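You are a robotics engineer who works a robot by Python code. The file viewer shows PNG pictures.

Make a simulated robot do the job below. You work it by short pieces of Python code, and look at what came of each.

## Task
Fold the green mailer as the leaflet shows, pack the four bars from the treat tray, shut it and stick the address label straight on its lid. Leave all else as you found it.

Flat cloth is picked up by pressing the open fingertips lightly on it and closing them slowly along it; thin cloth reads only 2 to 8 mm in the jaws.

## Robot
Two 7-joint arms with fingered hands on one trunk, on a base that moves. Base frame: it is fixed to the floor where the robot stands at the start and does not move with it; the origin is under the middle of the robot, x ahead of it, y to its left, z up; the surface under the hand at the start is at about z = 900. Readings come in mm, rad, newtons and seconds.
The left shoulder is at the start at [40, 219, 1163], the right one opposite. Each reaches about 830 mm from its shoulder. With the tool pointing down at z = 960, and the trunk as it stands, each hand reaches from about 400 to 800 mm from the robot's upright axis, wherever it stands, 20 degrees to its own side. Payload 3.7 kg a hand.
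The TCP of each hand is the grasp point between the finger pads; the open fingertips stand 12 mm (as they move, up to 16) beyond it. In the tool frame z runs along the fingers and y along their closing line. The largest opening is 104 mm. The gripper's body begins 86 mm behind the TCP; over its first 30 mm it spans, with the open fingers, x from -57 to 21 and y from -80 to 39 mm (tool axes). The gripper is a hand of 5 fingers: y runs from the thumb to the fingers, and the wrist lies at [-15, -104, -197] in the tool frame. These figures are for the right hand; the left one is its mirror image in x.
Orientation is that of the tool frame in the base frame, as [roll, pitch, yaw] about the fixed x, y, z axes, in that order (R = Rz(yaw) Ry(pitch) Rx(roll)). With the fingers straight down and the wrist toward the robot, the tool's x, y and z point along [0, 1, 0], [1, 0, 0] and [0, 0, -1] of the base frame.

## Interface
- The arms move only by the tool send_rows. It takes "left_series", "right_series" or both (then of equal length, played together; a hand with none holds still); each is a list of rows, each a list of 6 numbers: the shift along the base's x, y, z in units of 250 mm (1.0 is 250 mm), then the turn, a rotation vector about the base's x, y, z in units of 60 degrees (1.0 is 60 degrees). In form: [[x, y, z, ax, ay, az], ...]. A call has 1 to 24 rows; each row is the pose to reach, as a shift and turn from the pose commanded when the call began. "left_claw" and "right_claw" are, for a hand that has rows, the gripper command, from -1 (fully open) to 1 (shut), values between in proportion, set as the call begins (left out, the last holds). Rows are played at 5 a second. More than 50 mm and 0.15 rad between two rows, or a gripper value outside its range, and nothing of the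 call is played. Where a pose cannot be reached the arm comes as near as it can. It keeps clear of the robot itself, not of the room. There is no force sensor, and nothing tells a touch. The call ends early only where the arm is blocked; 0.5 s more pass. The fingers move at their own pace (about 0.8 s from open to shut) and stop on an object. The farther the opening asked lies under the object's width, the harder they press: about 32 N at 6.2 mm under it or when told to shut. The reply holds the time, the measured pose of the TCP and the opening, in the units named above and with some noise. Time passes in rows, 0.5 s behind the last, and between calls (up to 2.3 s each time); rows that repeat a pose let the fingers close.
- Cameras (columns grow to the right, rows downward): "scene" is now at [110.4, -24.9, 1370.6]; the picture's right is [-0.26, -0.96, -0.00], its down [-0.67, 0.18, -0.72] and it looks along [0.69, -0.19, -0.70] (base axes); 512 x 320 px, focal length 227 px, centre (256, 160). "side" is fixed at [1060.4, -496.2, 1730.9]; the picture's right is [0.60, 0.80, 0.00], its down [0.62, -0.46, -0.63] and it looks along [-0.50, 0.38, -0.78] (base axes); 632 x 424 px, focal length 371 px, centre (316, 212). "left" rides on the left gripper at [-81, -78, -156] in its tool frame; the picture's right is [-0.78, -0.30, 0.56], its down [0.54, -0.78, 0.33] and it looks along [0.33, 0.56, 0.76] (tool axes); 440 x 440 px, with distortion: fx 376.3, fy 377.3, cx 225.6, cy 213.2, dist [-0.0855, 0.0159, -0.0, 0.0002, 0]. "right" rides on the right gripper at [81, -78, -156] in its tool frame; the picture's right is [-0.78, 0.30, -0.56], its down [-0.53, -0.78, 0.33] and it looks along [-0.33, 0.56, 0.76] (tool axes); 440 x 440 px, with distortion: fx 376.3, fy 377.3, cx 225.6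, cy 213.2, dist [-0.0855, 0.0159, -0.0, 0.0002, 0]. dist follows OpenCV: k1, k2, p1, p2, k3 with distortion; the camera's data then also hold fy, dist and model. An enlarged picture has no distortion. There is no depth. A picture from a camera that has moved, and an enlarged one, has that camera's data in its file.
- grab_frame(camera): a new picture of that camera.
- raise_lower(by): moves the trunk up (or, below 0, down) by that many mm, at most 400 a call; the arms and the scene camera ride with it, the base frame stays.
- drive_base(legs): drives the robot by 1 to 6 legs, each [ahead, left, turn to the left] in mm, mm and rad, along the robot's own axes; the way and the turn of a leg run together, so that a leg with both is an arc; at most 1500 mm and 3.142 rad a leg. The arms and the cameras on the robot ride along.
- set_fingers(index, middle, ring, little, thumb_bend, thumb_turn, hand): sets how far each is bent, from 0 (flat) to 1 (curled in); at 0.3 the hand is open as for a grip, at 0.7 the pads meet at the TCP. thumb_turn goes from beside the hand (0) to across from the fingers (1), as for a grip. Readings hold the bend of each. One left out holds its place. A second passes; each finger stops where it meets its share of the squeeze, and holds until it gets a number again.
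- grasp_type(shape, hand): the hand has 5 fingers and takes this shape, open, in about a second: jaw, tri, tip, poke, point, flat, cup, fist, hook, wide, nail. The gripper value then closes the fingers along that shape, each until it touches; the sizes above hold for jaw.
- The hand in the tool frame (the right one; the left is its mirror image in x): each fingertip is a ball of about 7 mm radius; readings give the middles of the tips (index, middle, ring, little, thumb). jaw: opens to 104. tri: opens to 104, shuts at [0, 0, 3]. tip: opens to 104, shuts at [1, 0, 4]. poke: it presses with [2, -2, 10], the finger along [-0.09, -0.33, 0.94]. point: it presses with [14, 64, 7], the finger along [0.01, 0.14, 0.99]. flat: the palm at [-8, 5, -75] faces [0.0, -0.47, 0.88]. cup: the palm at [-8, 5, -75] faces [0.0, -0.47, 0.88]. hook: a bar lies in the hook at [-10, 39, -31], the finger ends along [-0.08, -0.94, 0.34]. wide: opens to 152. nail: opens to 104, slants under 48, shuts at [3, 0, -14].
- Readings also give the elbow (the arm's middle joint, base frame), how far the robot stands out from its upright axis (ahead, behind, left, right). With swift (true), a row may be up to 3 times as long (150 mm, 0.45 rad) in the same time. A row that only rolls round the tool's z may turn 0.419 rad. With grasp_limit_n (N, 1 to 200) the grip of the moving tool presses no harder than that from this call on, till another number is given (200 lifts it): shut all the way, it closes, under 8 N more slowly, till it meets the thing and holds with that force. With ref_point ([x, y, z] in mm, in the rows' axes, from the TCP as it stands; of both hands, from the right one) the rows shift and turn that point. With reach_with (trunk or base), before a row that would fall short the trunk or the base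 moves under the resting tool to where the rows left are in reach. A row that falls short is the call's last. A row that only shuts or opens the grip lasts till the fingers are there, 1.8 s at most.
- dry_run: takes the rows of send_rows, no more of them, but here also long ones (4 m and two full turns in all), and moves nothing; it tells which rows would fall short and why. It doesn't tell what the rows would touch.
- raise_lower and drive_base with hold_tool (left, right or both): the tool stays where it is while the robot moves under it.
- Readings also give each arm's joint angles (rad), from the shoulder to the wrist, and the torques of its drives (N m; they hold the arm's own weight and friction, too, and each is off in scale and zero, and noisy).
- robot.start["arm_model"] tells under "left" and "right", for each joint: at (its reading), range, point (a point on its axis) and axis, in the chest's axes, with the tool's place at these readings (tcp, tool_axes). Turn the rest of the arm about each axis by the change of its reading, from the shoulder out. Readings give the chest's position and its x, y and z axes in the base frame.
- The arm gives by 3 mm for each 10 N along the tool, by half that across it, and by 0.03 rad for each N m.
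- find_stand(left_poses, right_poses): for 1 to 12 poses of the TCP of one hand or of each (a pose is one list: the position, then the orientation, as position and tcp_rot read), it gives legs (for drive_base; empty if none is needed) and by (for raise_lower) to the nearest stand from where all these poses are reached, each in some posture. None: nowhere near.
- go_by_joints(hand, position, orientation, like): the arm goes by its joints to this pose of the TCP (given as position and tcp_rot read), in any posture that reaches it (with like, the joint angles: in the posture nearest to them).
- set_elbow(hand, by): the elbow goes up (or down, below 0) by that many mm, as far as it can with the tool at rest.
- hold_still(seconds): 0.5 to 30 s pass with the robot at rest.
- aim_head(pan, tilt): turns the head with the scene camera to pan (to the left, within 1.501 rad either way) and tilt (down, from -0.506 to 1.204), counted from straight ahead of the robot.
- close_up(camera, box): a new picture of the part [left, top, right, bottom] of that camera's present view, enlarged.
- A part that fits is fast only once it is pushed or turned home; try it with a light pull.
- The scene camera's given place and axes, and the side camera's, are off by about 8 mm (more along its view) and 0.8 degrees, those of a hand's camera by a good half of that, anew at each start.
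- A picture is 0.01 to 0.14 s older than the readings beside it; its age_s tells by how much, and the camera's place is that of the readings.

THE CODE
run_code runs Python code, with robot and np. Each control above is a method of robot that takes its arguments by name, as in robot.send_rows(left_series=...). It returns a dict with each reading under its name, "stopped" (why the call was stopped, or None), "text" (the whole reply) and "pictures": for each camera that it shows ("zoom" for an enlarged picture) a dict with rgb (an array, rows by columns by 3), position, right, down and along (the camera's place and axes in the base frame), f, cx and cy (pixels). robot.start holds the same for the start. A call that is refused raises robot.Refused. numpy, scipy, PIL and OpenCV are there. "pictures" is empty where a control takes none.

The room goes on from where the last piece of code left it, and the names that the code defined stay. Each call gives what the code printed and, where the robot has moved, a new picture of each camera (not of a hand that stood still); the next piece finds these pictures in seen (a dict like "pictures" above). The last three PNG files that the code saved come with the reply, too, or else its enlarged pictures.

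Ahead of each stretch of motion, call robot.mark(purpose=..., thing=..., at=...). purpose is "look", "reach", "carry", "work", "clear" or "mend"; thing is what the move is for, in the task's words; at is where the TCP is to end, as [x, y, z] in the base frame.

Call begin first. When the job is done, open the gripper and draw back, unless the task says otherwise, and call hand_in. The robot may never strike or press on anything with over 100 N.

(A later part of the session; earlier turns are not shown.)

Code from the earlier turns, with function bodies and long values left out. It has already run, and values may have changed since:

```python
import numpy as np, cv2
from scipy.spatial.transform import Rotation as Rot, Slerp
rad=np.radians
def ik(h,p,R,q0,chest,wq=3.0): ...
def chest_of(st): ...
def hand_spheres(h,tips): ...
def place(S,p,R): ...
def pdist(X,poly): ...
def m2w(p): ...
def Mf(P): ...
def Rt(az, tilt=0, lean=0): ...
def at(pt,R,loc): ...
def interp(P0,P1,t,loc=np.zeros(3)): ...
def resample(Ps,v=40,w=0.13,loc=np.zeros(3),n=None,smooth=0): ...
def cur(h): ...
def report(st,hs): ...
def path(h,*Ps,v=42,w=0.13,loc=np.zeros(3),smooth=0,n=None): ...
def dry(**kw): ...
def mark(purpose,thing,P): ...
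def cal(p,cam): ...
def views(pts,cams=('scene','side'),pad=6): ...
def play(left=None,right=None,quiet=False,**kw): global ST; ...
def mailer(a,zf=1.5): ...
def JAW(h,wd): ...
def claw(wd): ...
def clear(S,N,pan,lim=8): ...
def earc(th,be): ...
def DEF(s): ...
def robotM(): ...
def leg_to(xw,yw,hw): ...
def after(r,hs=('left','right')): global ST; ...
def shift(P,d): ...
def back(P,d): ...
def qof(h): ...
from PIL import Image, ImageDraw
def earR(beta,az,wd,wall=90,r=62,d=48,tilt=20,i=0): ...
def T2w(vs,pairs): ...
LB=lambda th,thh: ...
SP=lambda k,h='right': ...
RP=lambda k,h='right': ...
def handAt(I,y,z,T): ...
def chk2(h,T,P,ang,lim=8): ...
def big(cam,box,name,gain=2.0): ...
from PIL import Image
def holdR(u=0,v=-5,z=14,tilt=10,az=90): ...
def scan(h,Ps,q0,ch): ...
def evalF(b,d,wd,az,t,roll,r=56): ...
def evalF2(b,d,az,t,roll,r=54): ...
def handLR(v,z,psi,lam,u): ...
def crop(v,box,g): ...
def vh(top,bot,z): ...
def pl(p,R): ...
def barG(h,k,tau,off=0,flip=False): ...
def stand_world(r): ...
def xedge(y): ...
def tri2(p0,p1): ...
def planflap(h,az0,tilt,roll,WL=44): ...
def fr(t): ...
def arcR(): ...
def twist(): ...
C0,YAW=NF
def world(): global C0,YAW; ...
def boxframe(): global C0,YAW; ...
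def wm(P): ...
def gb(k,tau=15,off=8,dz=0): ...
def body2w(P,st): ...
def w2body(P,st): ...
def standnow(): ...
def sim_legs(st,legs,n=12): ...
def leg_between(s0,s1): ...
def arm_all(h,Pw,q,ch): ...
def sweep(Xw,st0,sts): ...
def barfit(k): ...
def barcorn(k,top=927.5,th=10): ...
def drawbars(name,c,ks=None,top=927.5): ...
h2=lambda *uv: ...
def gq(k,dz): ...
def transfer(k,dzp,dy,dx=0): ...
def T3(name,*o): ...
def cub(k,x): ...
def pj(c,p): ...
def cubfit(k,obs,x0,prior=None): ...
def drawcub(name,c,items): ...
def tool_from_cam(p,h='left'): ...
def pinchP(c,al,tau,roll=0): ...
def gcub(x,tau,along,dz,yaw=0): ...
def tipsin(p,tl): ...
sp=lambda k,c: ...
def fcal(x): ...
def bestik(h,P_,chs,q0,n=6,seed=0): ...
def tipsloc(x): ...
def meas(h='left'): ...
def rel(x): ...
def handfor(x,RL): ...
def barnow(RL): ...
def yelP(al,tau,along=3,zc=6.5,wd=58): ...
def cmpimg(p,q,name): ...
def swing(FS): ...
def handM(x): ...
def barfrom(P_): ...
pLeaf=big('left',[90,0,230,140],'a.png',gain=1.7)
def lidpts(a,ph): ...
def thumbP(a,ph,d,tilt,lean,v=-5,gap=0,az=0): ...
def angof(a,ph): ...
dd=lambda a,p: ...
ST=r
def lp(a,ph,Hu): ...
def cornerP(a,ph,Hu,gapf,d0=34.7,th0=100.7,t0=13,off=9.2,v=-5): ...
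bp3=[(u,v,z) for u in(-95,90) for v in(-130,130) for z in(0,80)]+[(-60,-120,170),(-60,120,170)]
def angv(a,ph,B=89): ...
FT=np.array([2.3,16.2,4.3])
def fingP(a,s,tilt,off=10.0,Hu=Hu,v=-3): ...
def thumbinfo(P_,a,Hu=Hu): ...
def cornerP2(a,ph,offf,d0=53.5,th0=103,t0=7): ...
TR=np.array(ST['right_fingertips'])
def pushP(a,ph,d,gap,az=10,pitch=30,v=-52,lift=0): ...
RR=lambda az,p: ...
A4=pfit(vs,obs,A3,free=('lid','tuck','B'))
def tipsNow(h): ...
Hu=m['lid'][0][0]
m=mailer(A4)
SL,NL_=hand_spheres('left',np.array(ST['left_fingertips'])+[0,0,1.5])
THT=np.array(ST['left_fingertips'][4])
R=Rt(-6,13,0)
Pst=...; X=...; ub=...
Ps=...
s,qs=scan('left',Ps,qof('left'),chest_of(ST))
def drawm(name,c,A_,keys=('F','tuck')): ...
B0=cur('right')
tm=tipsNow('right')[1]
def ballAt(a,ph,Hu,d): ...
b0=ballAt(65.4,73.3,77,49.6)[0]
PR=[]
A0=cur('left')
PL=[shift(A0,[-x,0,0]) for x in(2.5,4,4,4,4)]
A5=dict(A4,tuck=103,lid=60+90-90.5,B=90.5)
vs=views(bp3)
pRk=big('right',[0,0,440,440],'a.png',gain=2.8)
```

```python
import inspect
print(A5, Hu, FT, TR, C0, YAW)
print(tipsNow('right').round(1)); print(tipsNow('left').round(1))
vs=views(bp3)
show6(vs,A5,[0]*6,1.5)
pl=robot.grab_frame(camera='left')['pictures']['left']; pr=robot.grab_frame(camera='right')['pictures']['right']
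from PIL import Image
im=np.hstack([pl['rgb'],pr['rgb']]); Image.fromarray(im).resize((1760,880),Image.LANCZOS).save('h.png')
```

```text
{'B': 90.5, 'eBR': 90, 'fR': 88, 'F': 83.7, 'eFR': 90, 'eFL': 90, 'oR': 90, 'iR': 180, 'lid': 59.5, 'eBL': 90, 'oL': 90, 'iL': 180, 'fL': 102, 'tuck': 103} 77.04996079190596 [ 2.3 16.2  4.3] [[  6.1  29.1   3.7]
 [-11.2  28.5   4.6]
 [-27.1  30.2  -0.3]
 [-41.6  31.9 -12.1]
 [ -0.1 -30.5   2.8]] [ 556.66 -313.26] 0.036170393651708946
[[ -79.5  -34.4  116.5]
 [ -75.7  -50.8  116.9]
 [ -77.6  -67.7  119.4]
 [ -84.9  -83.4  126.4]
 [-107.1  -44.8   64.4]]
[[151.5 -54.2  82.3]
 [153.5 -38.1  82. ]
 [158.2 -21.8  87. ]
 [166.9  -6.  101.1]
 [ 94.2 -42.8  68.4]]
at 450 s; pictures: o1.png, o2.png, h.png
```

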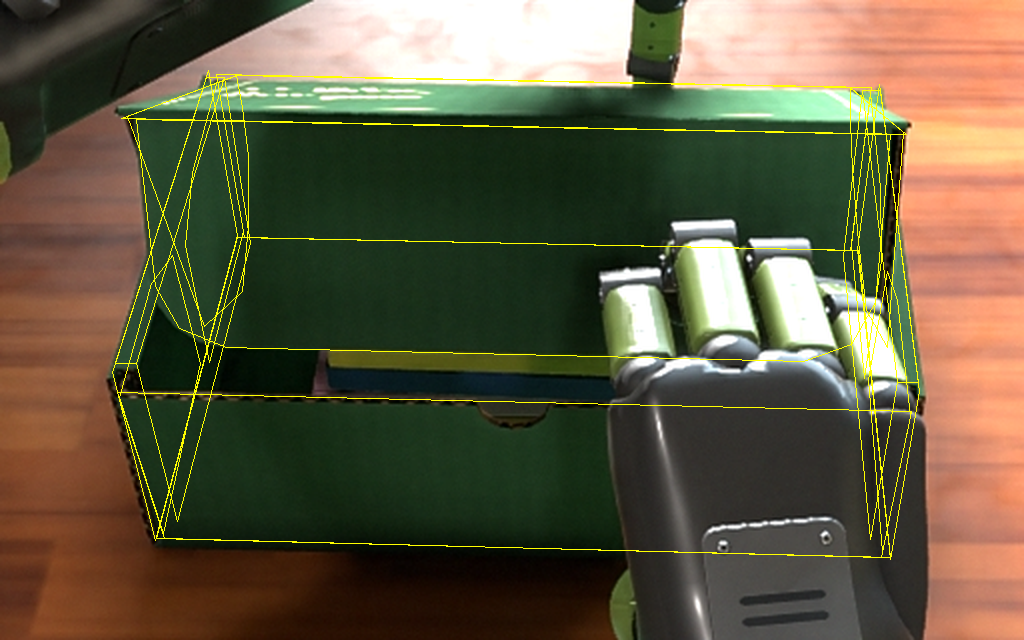

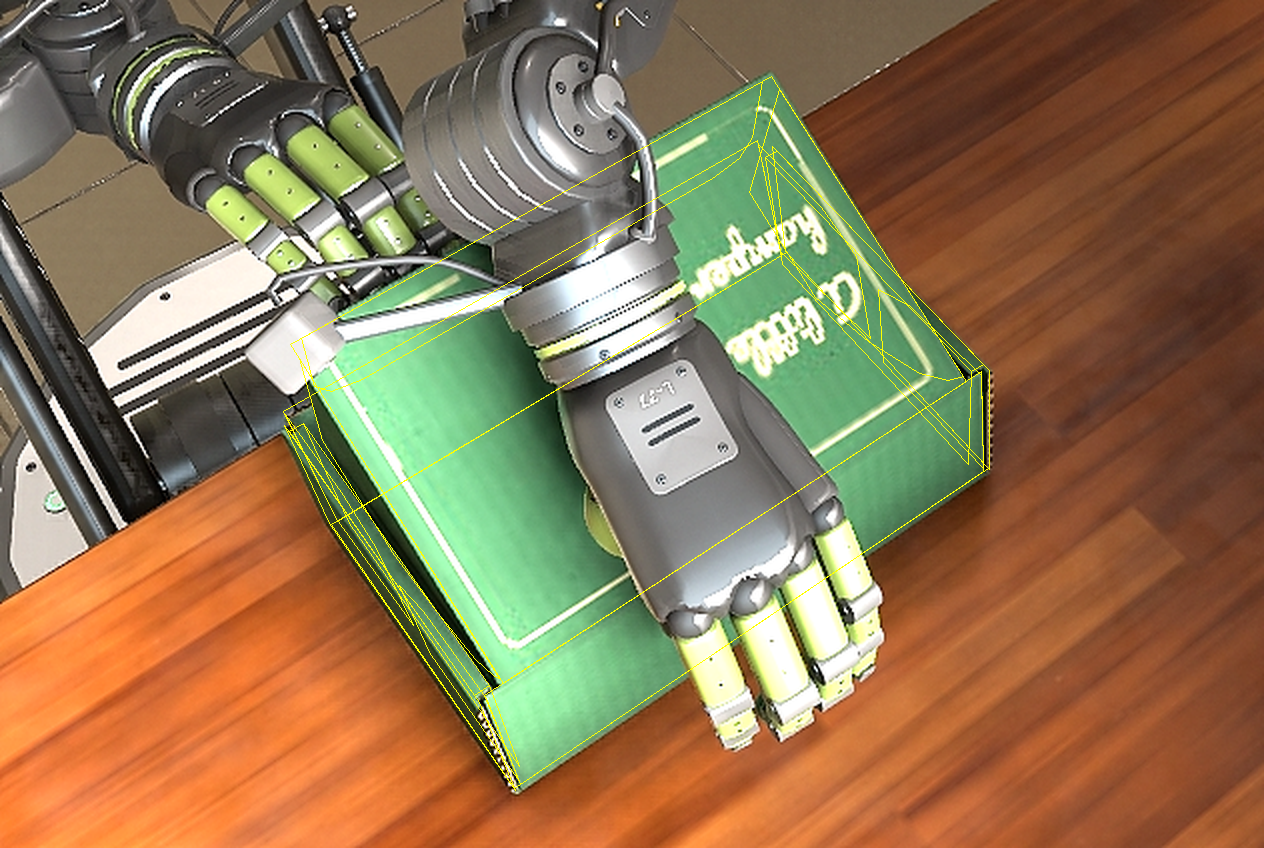

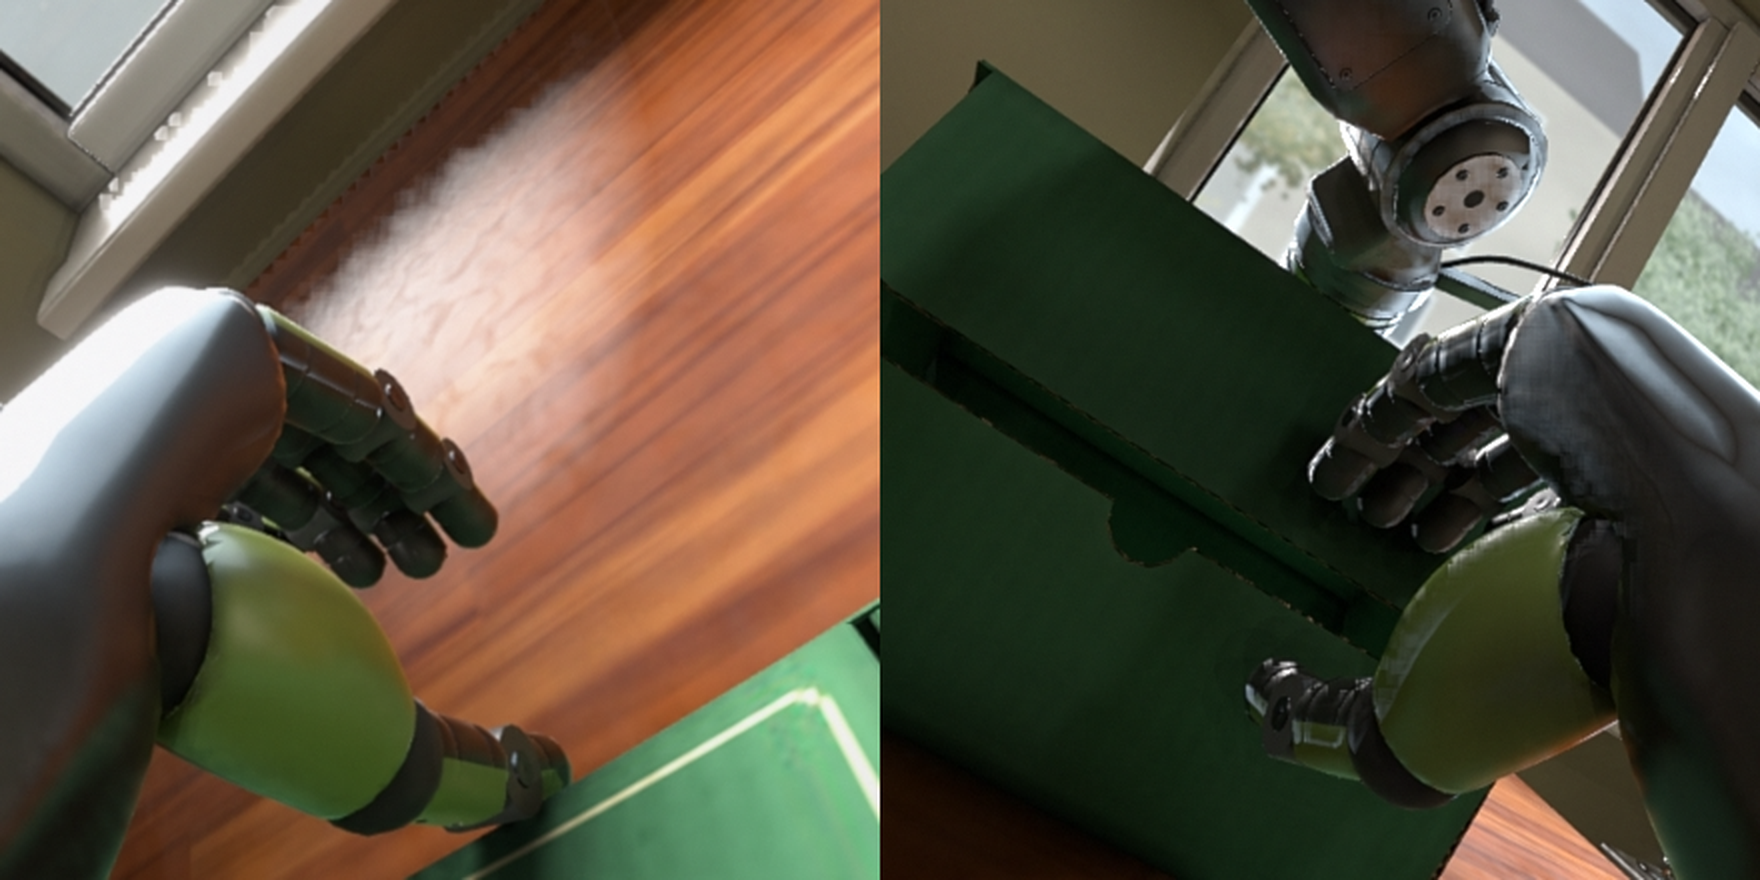

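```python
P0=cur('right'); print(P0[0], cur('left')[0])
ball=tipsNow('right')[1]; Hh=np.array([78,ball[1],79.5])
def arcpt(p,Hh,da):
    return Hh+Rot.from_rotvec([0,-rad(da),0]).apply(p-Hh)
Ps=[(P0[0]+arcpt(ball,Hh,da)-ball,P0[1]) for da in (2.5,5,7.5,9.7)]
print([ (p[0]-P0[0]+ball).round(1) for p in Ps])
print(scan('right',Ps,qof('right'),chest_of(ST))[0])
mark('work','lid of the mailer',Ps[-1])
play(right=Ps)
print(tipsNow('right').round(1))
A6=dict(A5,lid=69.2)
vs=views(bp3); show6(vs,A6,[0]*6,1.5)
```

```text
[-94.93 -42.2   90.95] [132.8  -47.13  80.74]
[array([-77.2, -50.8, 110.2]), array([-78.4, -50.8, 103.4]), array([-79.2, -50.8,  96.6]), array([-79.8, -50.8,  90.5])]
0.49(j4@0)
right tcp [-99.2 -43.5  65.1] dev [-0.2 -1.3  0.6] rot [ 0.   0.1 -0.2] w 43.6 q [ 0.97  0.39 -1.67  2.   -0.81 -1.45  1.64] elb [-332. -383.   94.]
   tips [[-83.3, -35.0, 89.0], [-80.9, -52.0, 87.9], [-81.4, -68.3, 91.9], [-88.8, -84.0, 98.9], [-110.9, -45.3, 36.9]] bend [0.54, 0.54, 0.53, 0.53, 0.52, 1.0]
[[ -83.3  -35.    89. ]
 [ -80.9  -52.    87.9]
 [ -81.4  -68.3   91.9]
 [ -88.8  -84.    98.9]
 [-110.9  -45.3   36.9]]
at 451 s; pictures: scene, right, side, o1.png, o2.png
```

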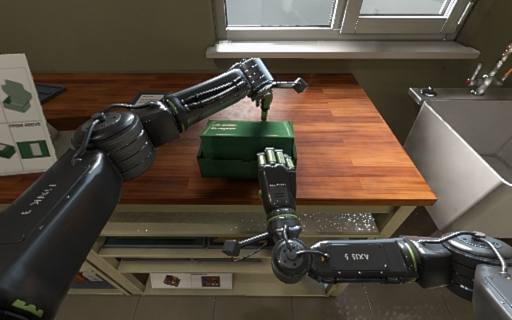

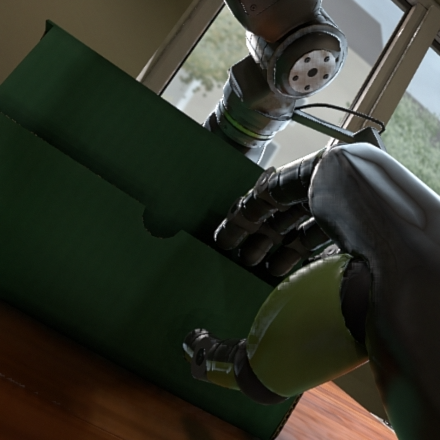

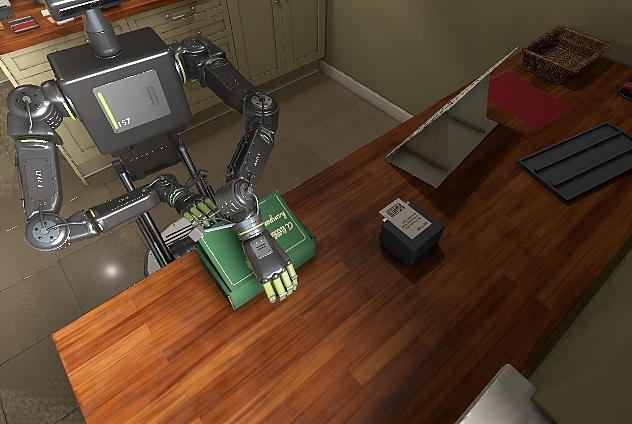

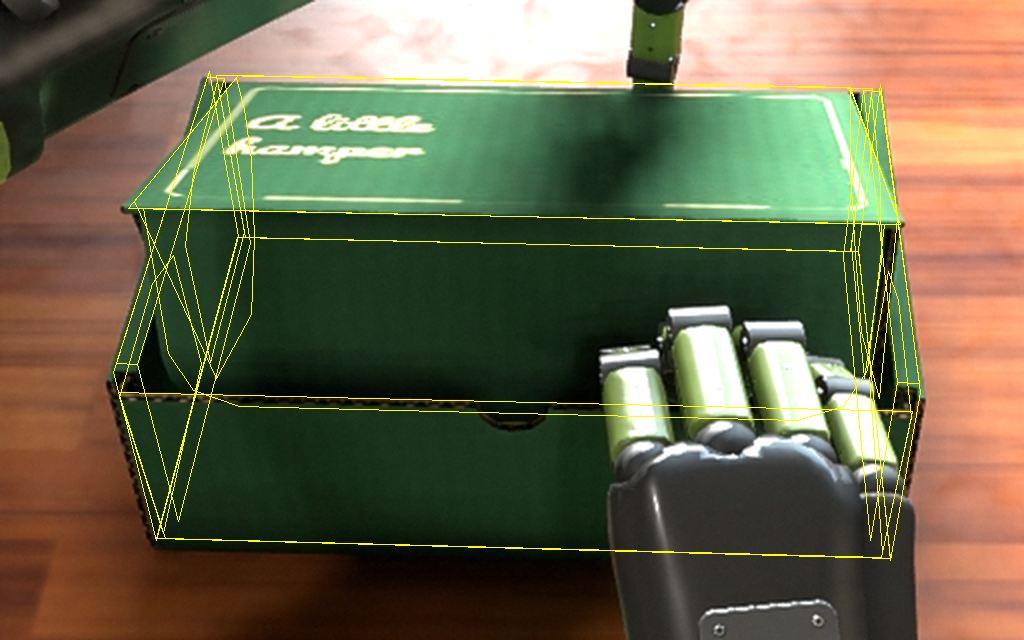

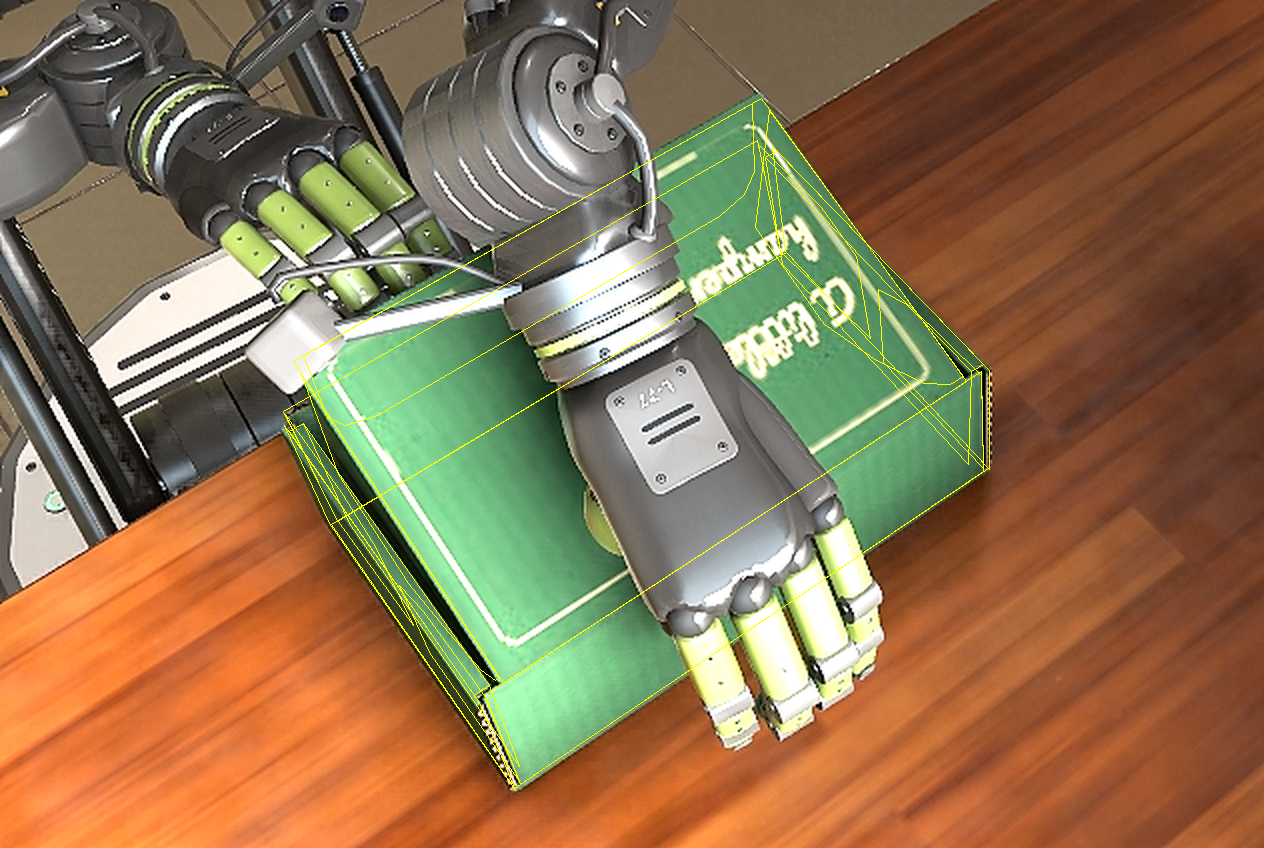

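```python
PL=cur('left'); thL=np.array(ST['left_fingertips'])[4]; print(thL, PL[0]+PL[1]@thL)
RL=PL[1]
def thP(a,s,v,off=8.5):
    H,es,no,K,al,m=lp(a,90,78); return at(H+s*es+off*no+[0,v,0],RL,thL)
t0=PL[0]+RL@thL
way=[at(np.array(p,float),RL,thL) for p in [(t0[0]+3,-42,98),(65,-25,122),(15,0,140),(-24,15,146)]]+[thP(69.2,120,18,12)]
LsA=path('left',*way,v=38,smooth=1)
print(len(LsA)); print(np.array([p[0]+p[1]@thL for p in LsA]).round(0))
LsB=[thP(a,120,18) for a in (73,78,83,87,90,91)]
print(scan('left',LsA+LsB,qof('left'),chest_of(ST))[0])
print(np.array([p[0]+p[1]@thL for p in LsB]).round(0))
for P_ in LsA: print(chk('left',42,P_,A6))
```

```text
[  0.8 -45.2   3.9] [ 89.96 -41.83  66.77]
5
[[ 89. -39. 102.]
 [ 62. -24. 123.]
 [ 31.  -8. 134.]
 [ -2.   7. 143.]
 [-30.  18. 133.]]
0.57(j2@0)
[[-34.  18. 123.]
 [-38.  18. 113.]
 [-40.  18. 103.]
 [-41.  18.  94.]
 [-42.  18.  88.]
 [-42.  18.  86.]]
[]
[]
[]
[]
[]
at 451 s; pictures: none, as the robot has not moved
```

```python
way=[at(np.array(p,float),RL,thL) for p in [(t0[0]+6,-42,100),(68,-25,124),(15,0,141),(-22,15,147)]]+[thP(69.2,120,18,12)]
LsA=path('left',*way,v=34,smooth=0)
print(np.array([p[0]+p[1]@thL for p in LsA]).round(0))
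mark('reach','lid of the mailer',LsA[-1])
play(left=LsA)
vs=views(bp3); show6(vs,A6,[0]*6,1.5)
```

```text
[[ 96. -42.  98.]
 [ 75. -29. 118.]
 [ 49. -16. 130.]
 [ 22.  -3. 139.]
 [ -7.   9. 145.]
 [-30.  18. 133.]]
left tcp [ 13.3  11.4 148.8] dev [ 0.3 -1.3  1.5] rot [ 0.1 -0.1  0.3] w 48.8 q [ 1.57  0.56 -1.39  1.71  0.8  -1.35  1.13] elb [-254.  306.  269.]
   tips [[28.7, 4.0, 149.2], [30.7, 20.1, 148.9], [35.3, 36.4, 153.9], [44.0, 52.3, 168.0], [-32.7, 15.4, 134.3]] bend [0.63, 0.63, 0.6, 0.54, 0.37, 0.98]
at 453 s; pictures: scene, left, side, o1.png, o2.png
```

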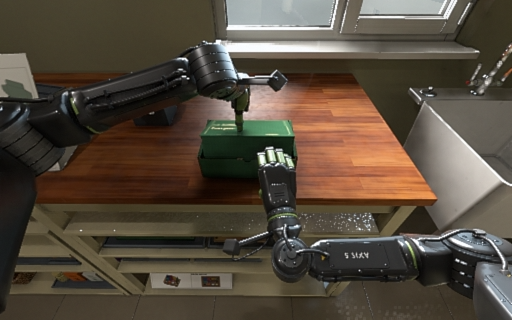

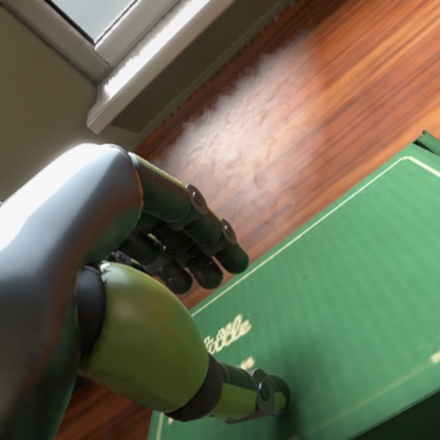

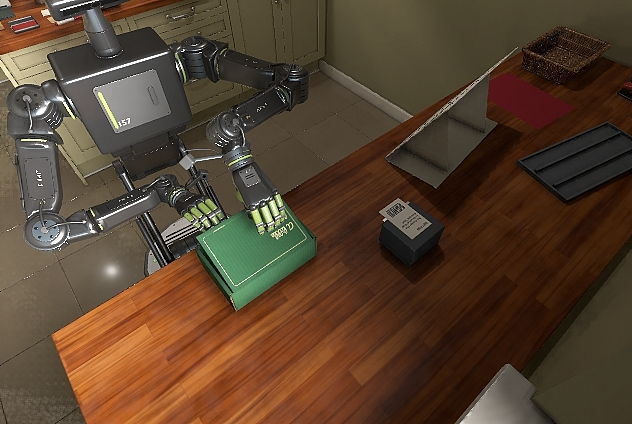

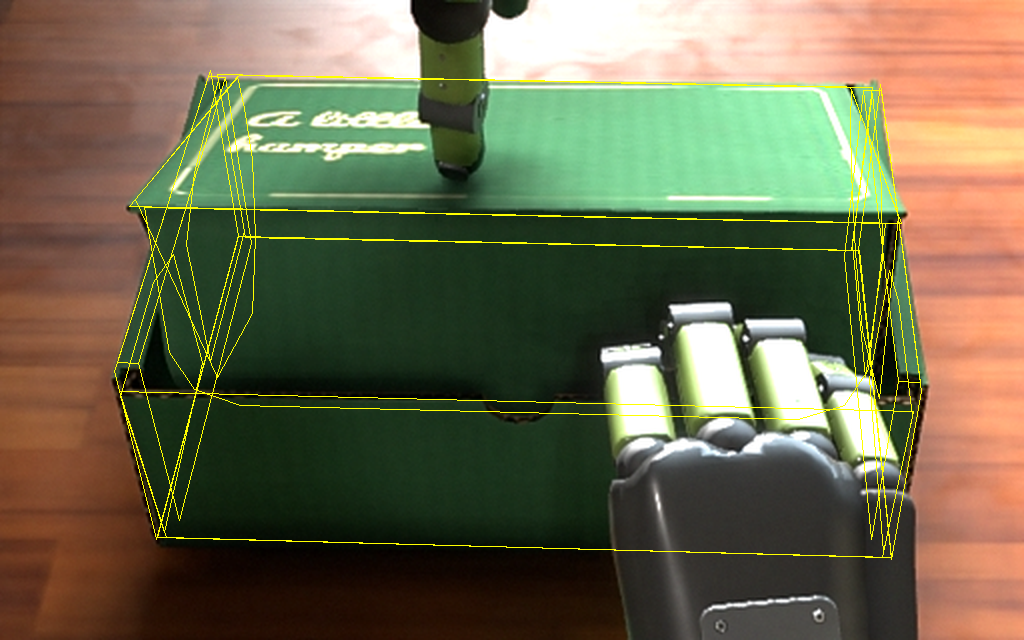

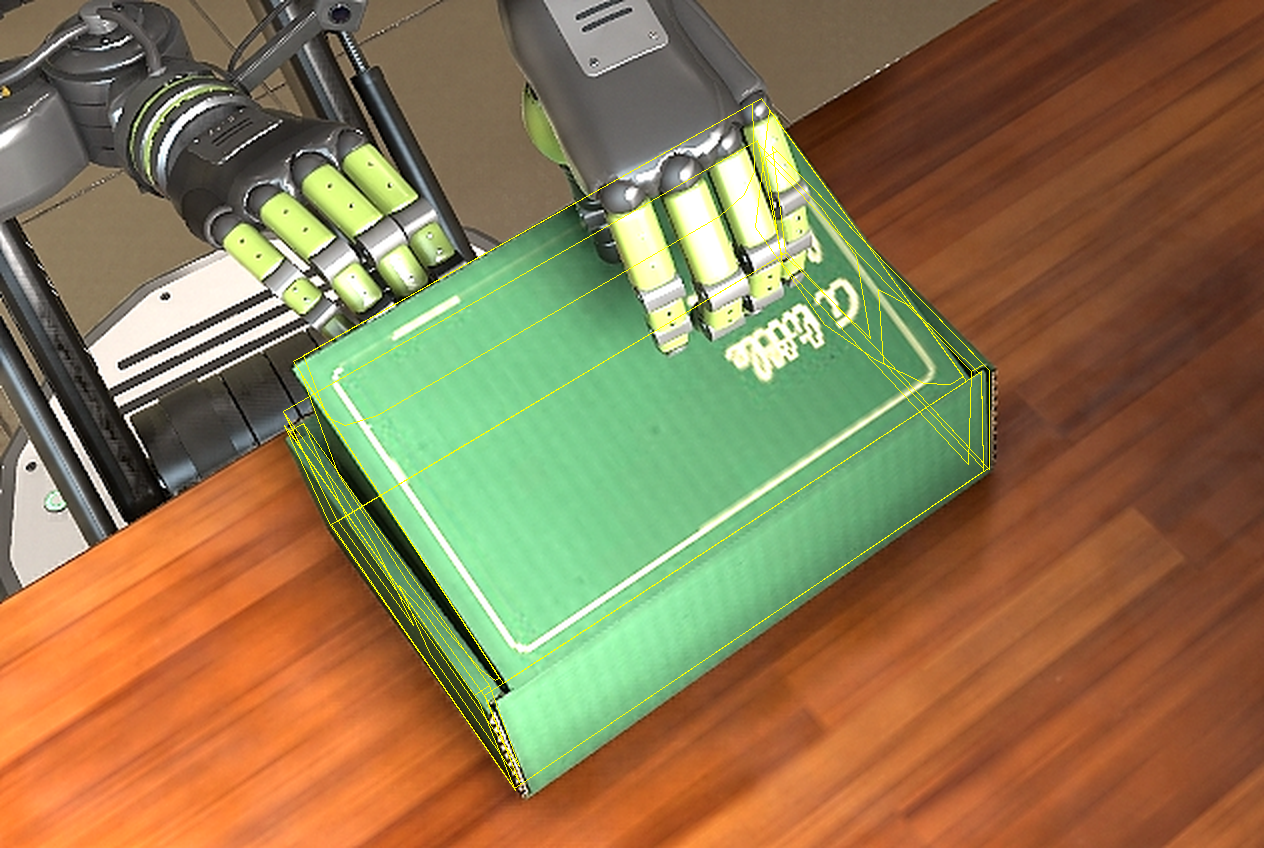

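```python
LsB=[shift(thP(a,120,18),[1,0,0]) for a in (72,76,80,84,87,89.5,91.3)]
PR=cur('right')
Rs=[shift(PR,d) for d in ([-8,0,3],[-20,-3,8],[-34,-8,15],[-46,-14,22],[-55,-20,28],[-60,-24,32],[-62,-26,34])]
print(scan('right',Rs,qof('right'),chest_of(ST))[0])
mark('work','lid of the mailer',LsB[-1])
play(left=LsB,right=Rs)
print(tipsNow('left').round(1))
A7=dict(A5,lid=89.5,tuck=88)
vs=views(bp3); show6(vs,A7,[0]*6,1.5)
```

```text
0.24(j4@6)
left tcp [ 1.2 13.7 99.4] dev [-0.4  1.   0.2] rot [0.3 0.3 0.2] w 51.4 q [ 1.47  0.58 -1.43  1.76  0.7  -1.32  1.2 ] elb [-258.  310.  241.]
   tips [[16.7, 6.3, 99.7], [18.7, 22.4, 99.5], [23.4, 38.7, 104.4], [32.1, 54.5, 118.5], [-47.5, 18.5, 85.2]] bend [0.63, 0.63, 0.6, 0.54, 0.39, 0.99]
right tcp [-161.4  -68.2   97.1] dev [-0.4 -0.  -1.4] rot [-0.   0.1 -0.1] w 44.5 q [ 0.96  0.48 -1.7   2.28 -0.83 -1.6   1.51] elb [-341. -407.   96.]
   tips [[-145.5, -59.7, 121.0], [-142.4, -76.5, 121.5], [-143.6, -93.0, 123.9], [-151.0, -108.7, 130.9], [-173.2, -70.1, 68.9]] bend [0.54, 0.53, 0.53, 0.53, 0.52, 1.0]
[[ 16.7   6.3  99.7]
 [ 18.7  22.4  99.5]
 [ 23.4  38.7 104.4]
 [ 32.1  54.5 118.5]
 [-47.5  18.5  85.2]]
at 455 s; pictures: scene, right, left, side, o1.png, o2.png
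```

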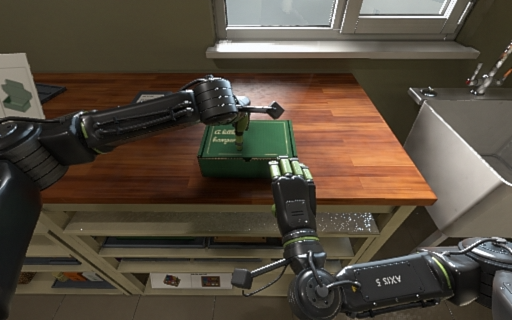

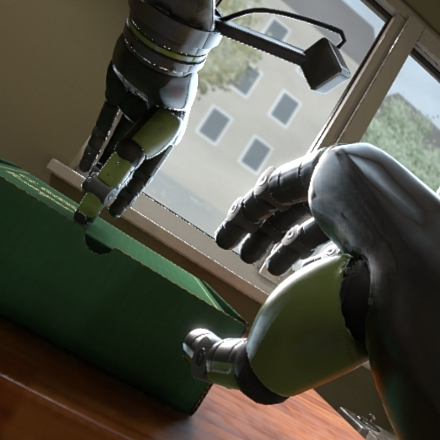

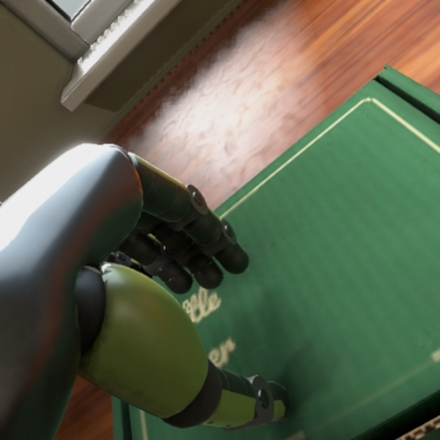

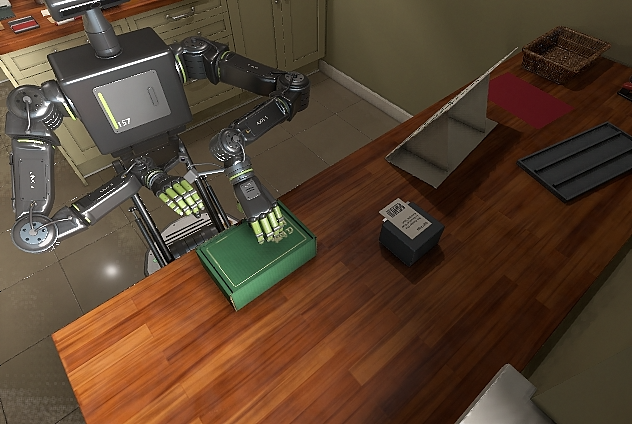

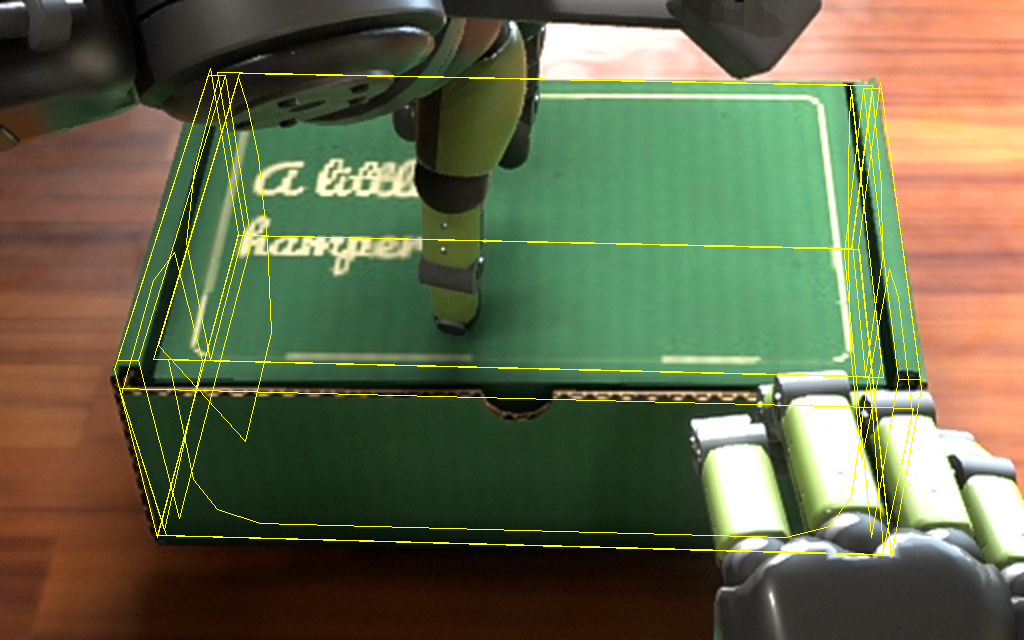

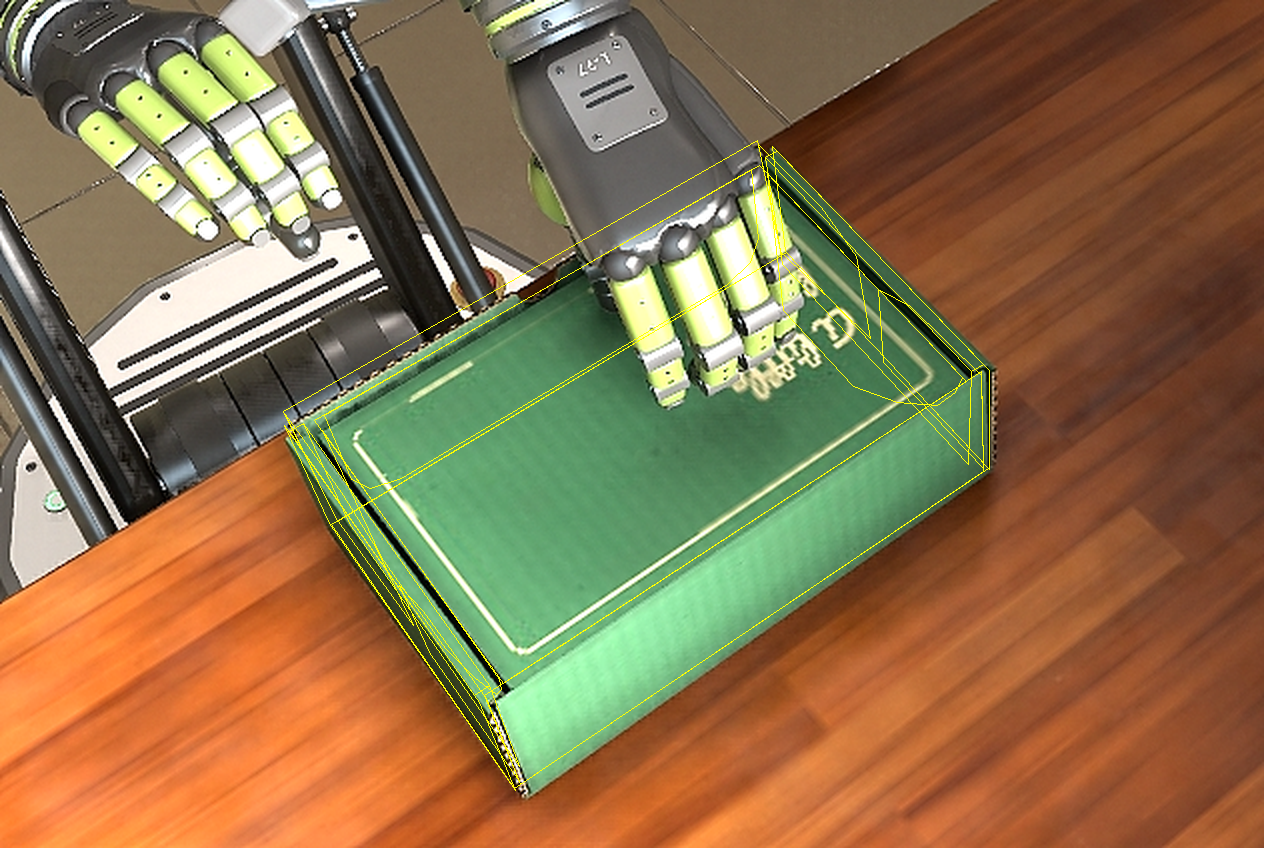

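```python
p1=big('scene',[255,112,310,184],'a.png',1.5)
p2=big('side',[190,230,260,315],'b.png',1.3)
p3=big('right',[0,150,260,420],'c.png',2.5)
print(ST['left_joint_torques'] if 'left_joint_torques' in ST else [k for k in ST])
```

```text
['stopped', 'text', 'time_s', 'left_position', 'left_tcp_rot', 'left_grip_width', 'left_shape', 'left_bend', 'left_fingertips', 'left_joint angles', 'left_joint torques', 'left_elbow', 'right_position', 'right_tcp_rot', 'right_grip_width', 'right_shape', 'right_bend', 'right_fingertips', 'right_joint angles', 'right_joint torques', 'right_elbow', "left joints allow a turn about the tool's z of", "right joints allow a turn about the tool's z of", 'trunk travel left (down, up)', 'robot x, y, heading', 'stands out', 'chest position', 'chest axes', 'head pan, tilt', 'pictures']
at 455 s; pictures: a.png, b.png, c.png
```

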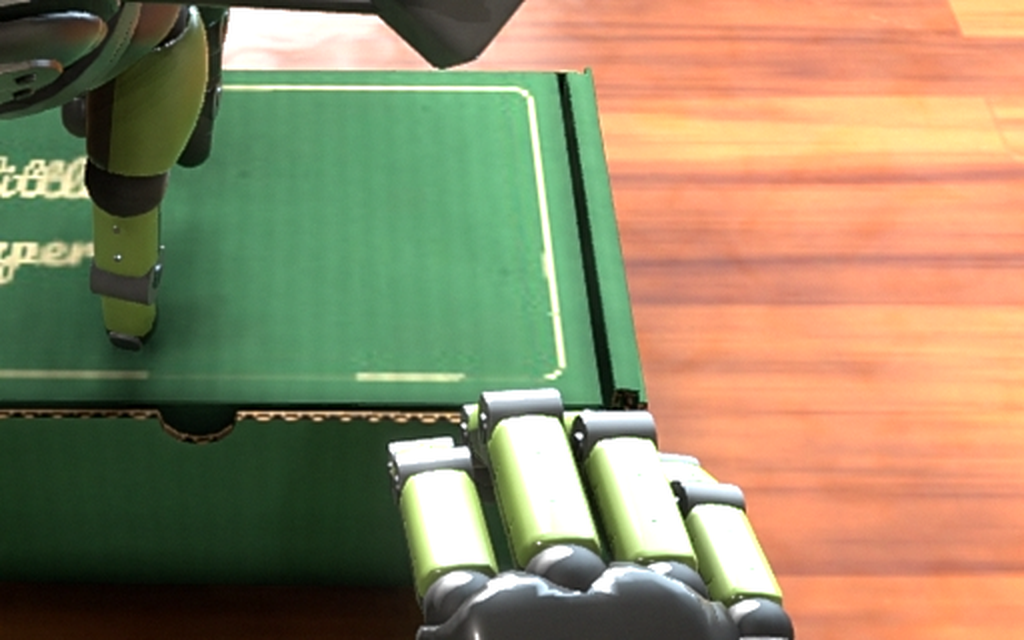

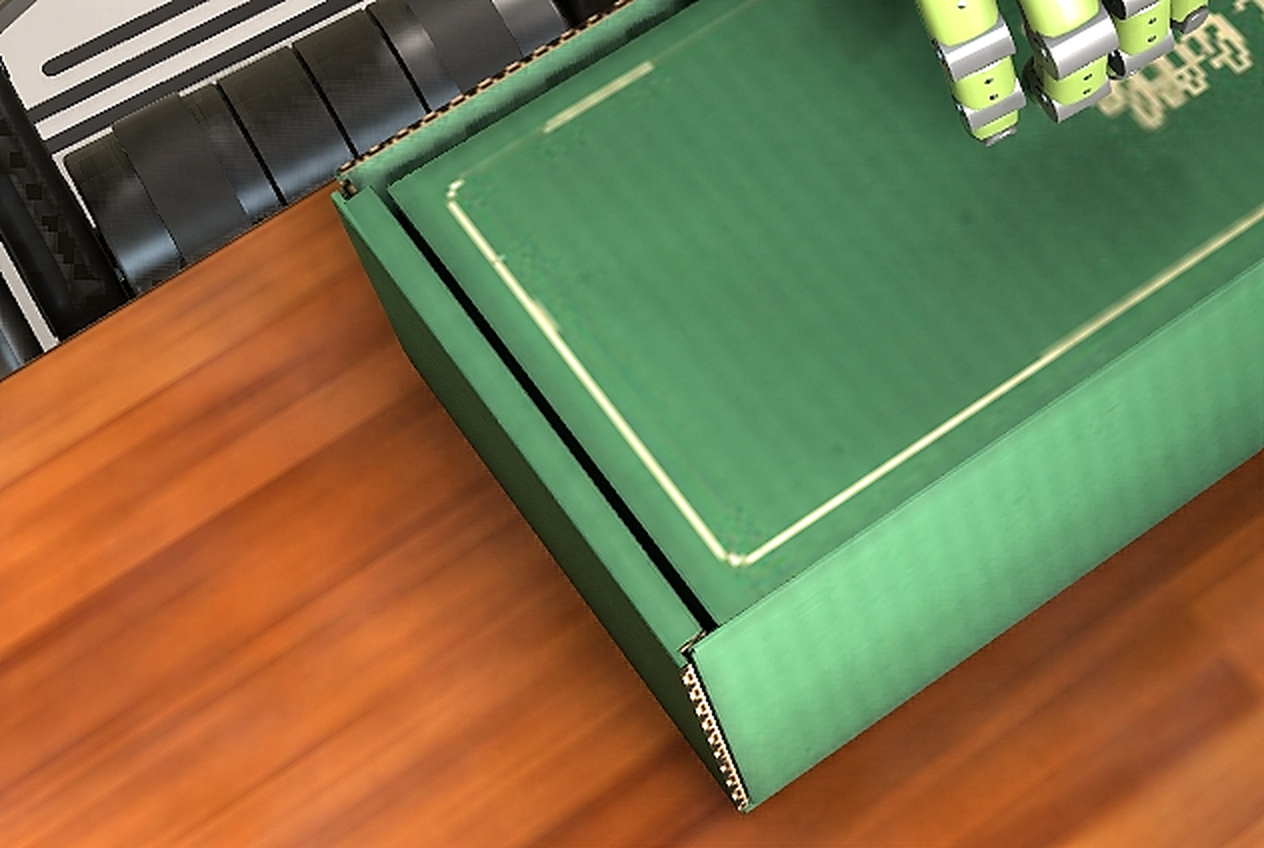

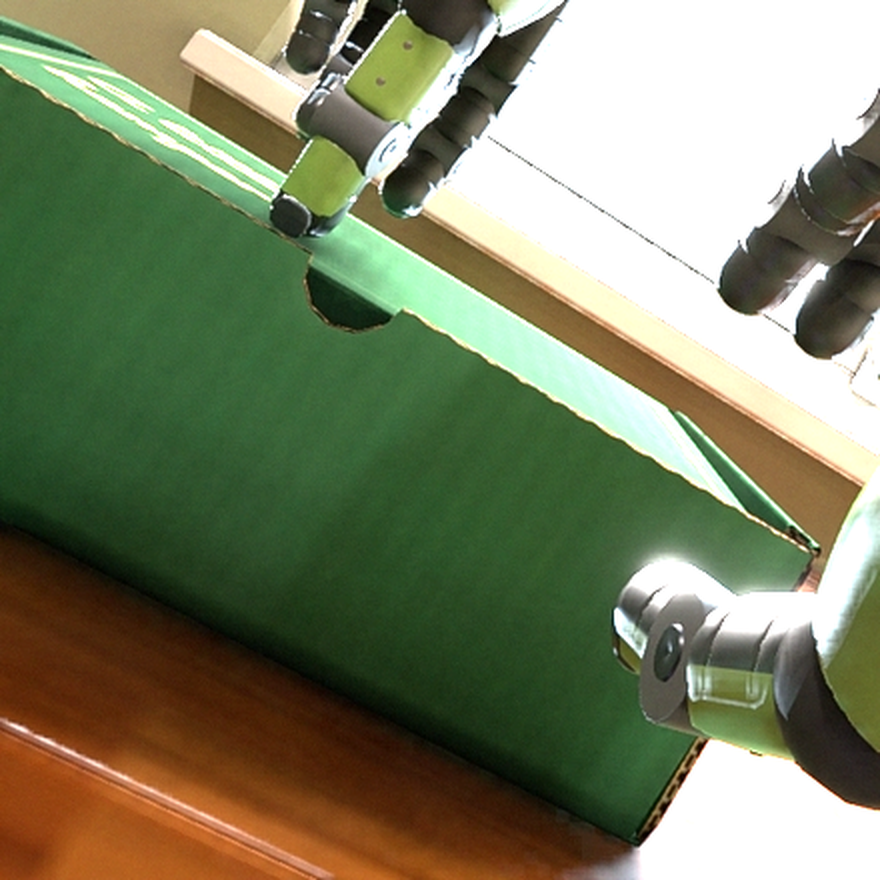

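```python
Image.fromarray(pLeaf['rgb']).resize((pLeaf['rgb'].shape[1]*2,pLeaf['rgb'].shape[0]*2),Image.LANCZOS).save('a.png')
p2=big('side',[365,190,455,270],'b.png',1.3)
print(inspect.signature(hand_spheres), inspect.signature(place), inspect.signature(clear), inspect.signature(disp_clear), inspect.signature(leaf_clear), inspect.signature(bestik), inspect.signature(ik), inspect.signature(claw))
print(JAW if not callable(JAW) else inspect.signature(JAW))
```

```text
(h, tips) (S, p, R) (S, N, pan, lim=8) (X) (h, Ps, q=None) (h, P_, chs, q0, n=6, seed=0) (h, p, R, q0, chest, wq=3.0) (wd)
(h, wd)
at 455 s; pictures: a.png, b.png
```

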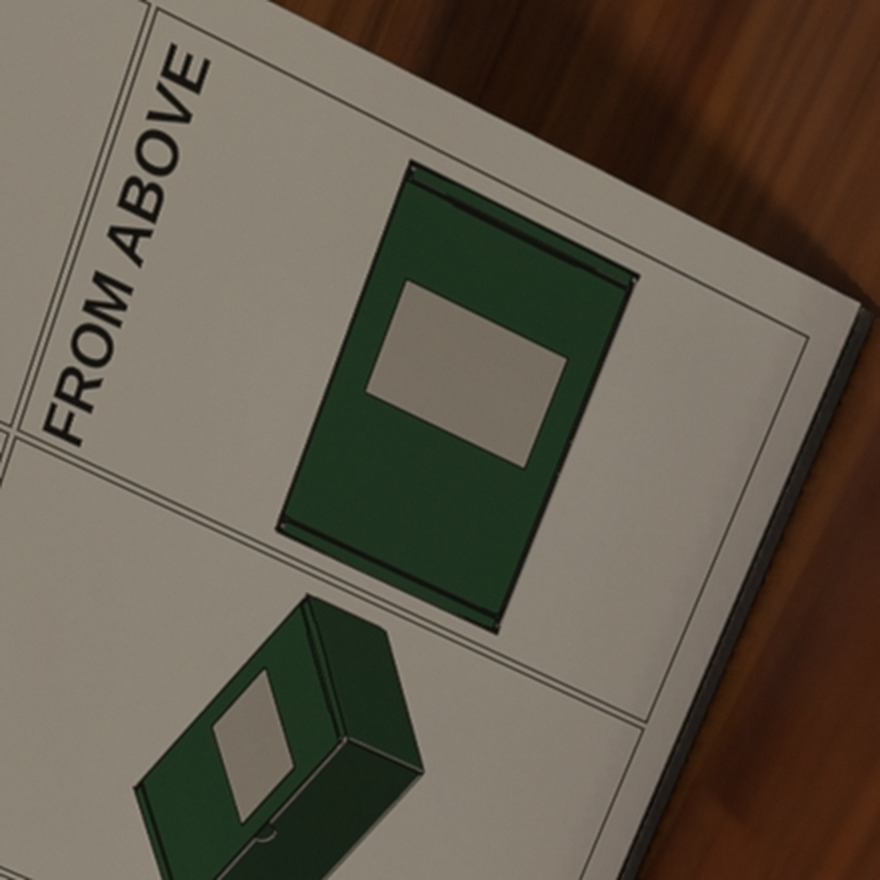

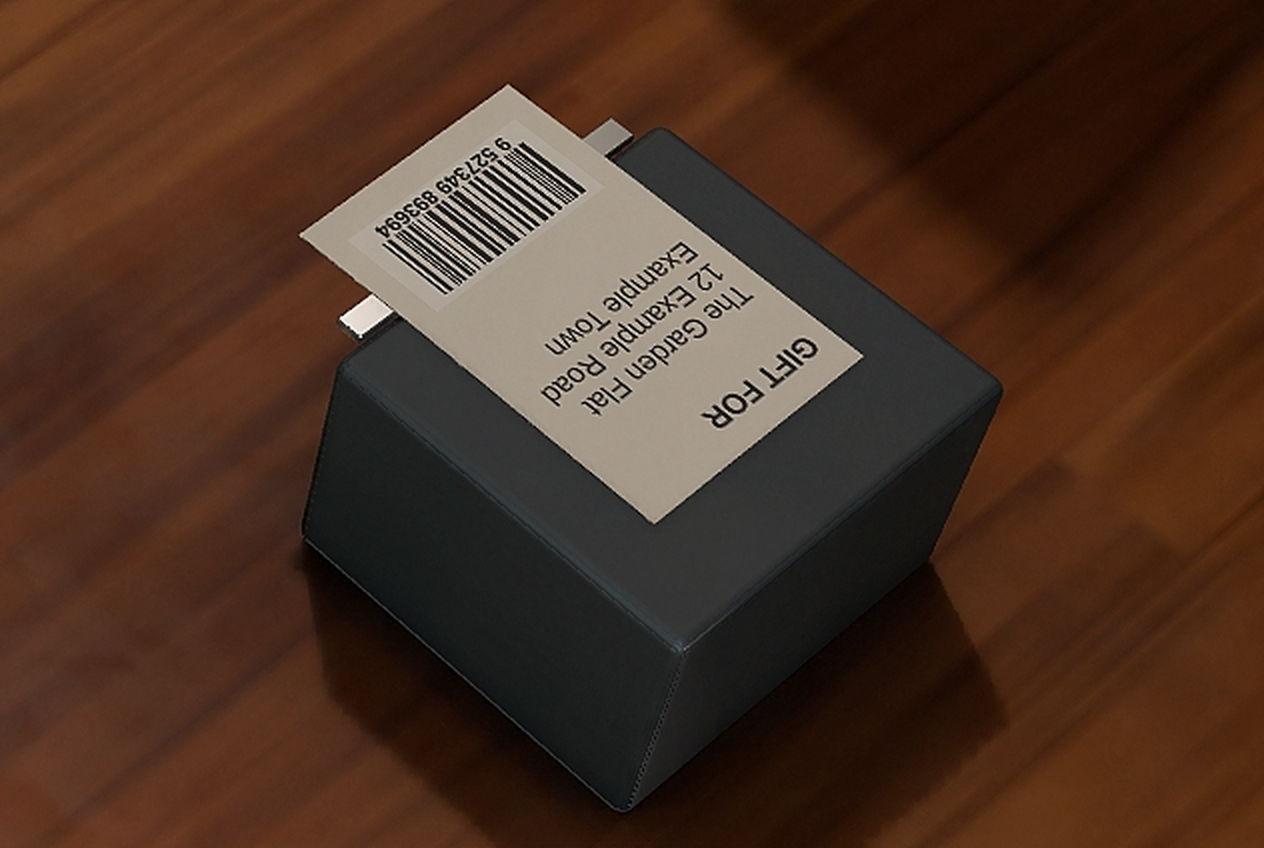

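```python
LABW=np.array([[655,73.7,972.7],[660.1,-2.4,972.7],[774.2,4.8,972.7],[769.4,81.2,972.7]])
LABM=np.array([Mf((p,np.eye(3)))[0] for p in LABW]); print(LABM.round(1))
nc=(LABM[0]+LABM[1])/2; dl=(LABM[2]+LABM[3])/2-nc; azl=np.degrees(np.arctan2(dl[1],dl[0])); dl/=np.linalg.norm(dl); print(nc,azl)
PINCH=np.array([0,-0.5,3.5])
Rg=RR(azl,26); print(Rg.round(2))
Pg=at(nc+13*dl,Rg,PINCH)
print(JAW('left',0))
Sx=JAW('left',0)
print(type(Sx), len(Sx))
```

```text
[[112.3 383.2  72.7]
 [114.6 306.9  72.7]
 [228.9 310.   72.7]
 [226.9 386.5  72.7]]
[113.45 345.03  72.7 ] 1.608503336605614
[[-0.03  0.44  0.9 ]
 [ 1.    0.01  0.03]
 [ 0.    0.9  -0.44]]
[[ -6.   7.   4.]
 [ 11.   7.   4.]
 [ 27.   8.   0.]
 [ 42.  10. -12.]
 [ -0.  -8.   3.]]
<class 'numpy.ndarray'> 5
at 455 s; pictures: none, as the robot has not moved
```

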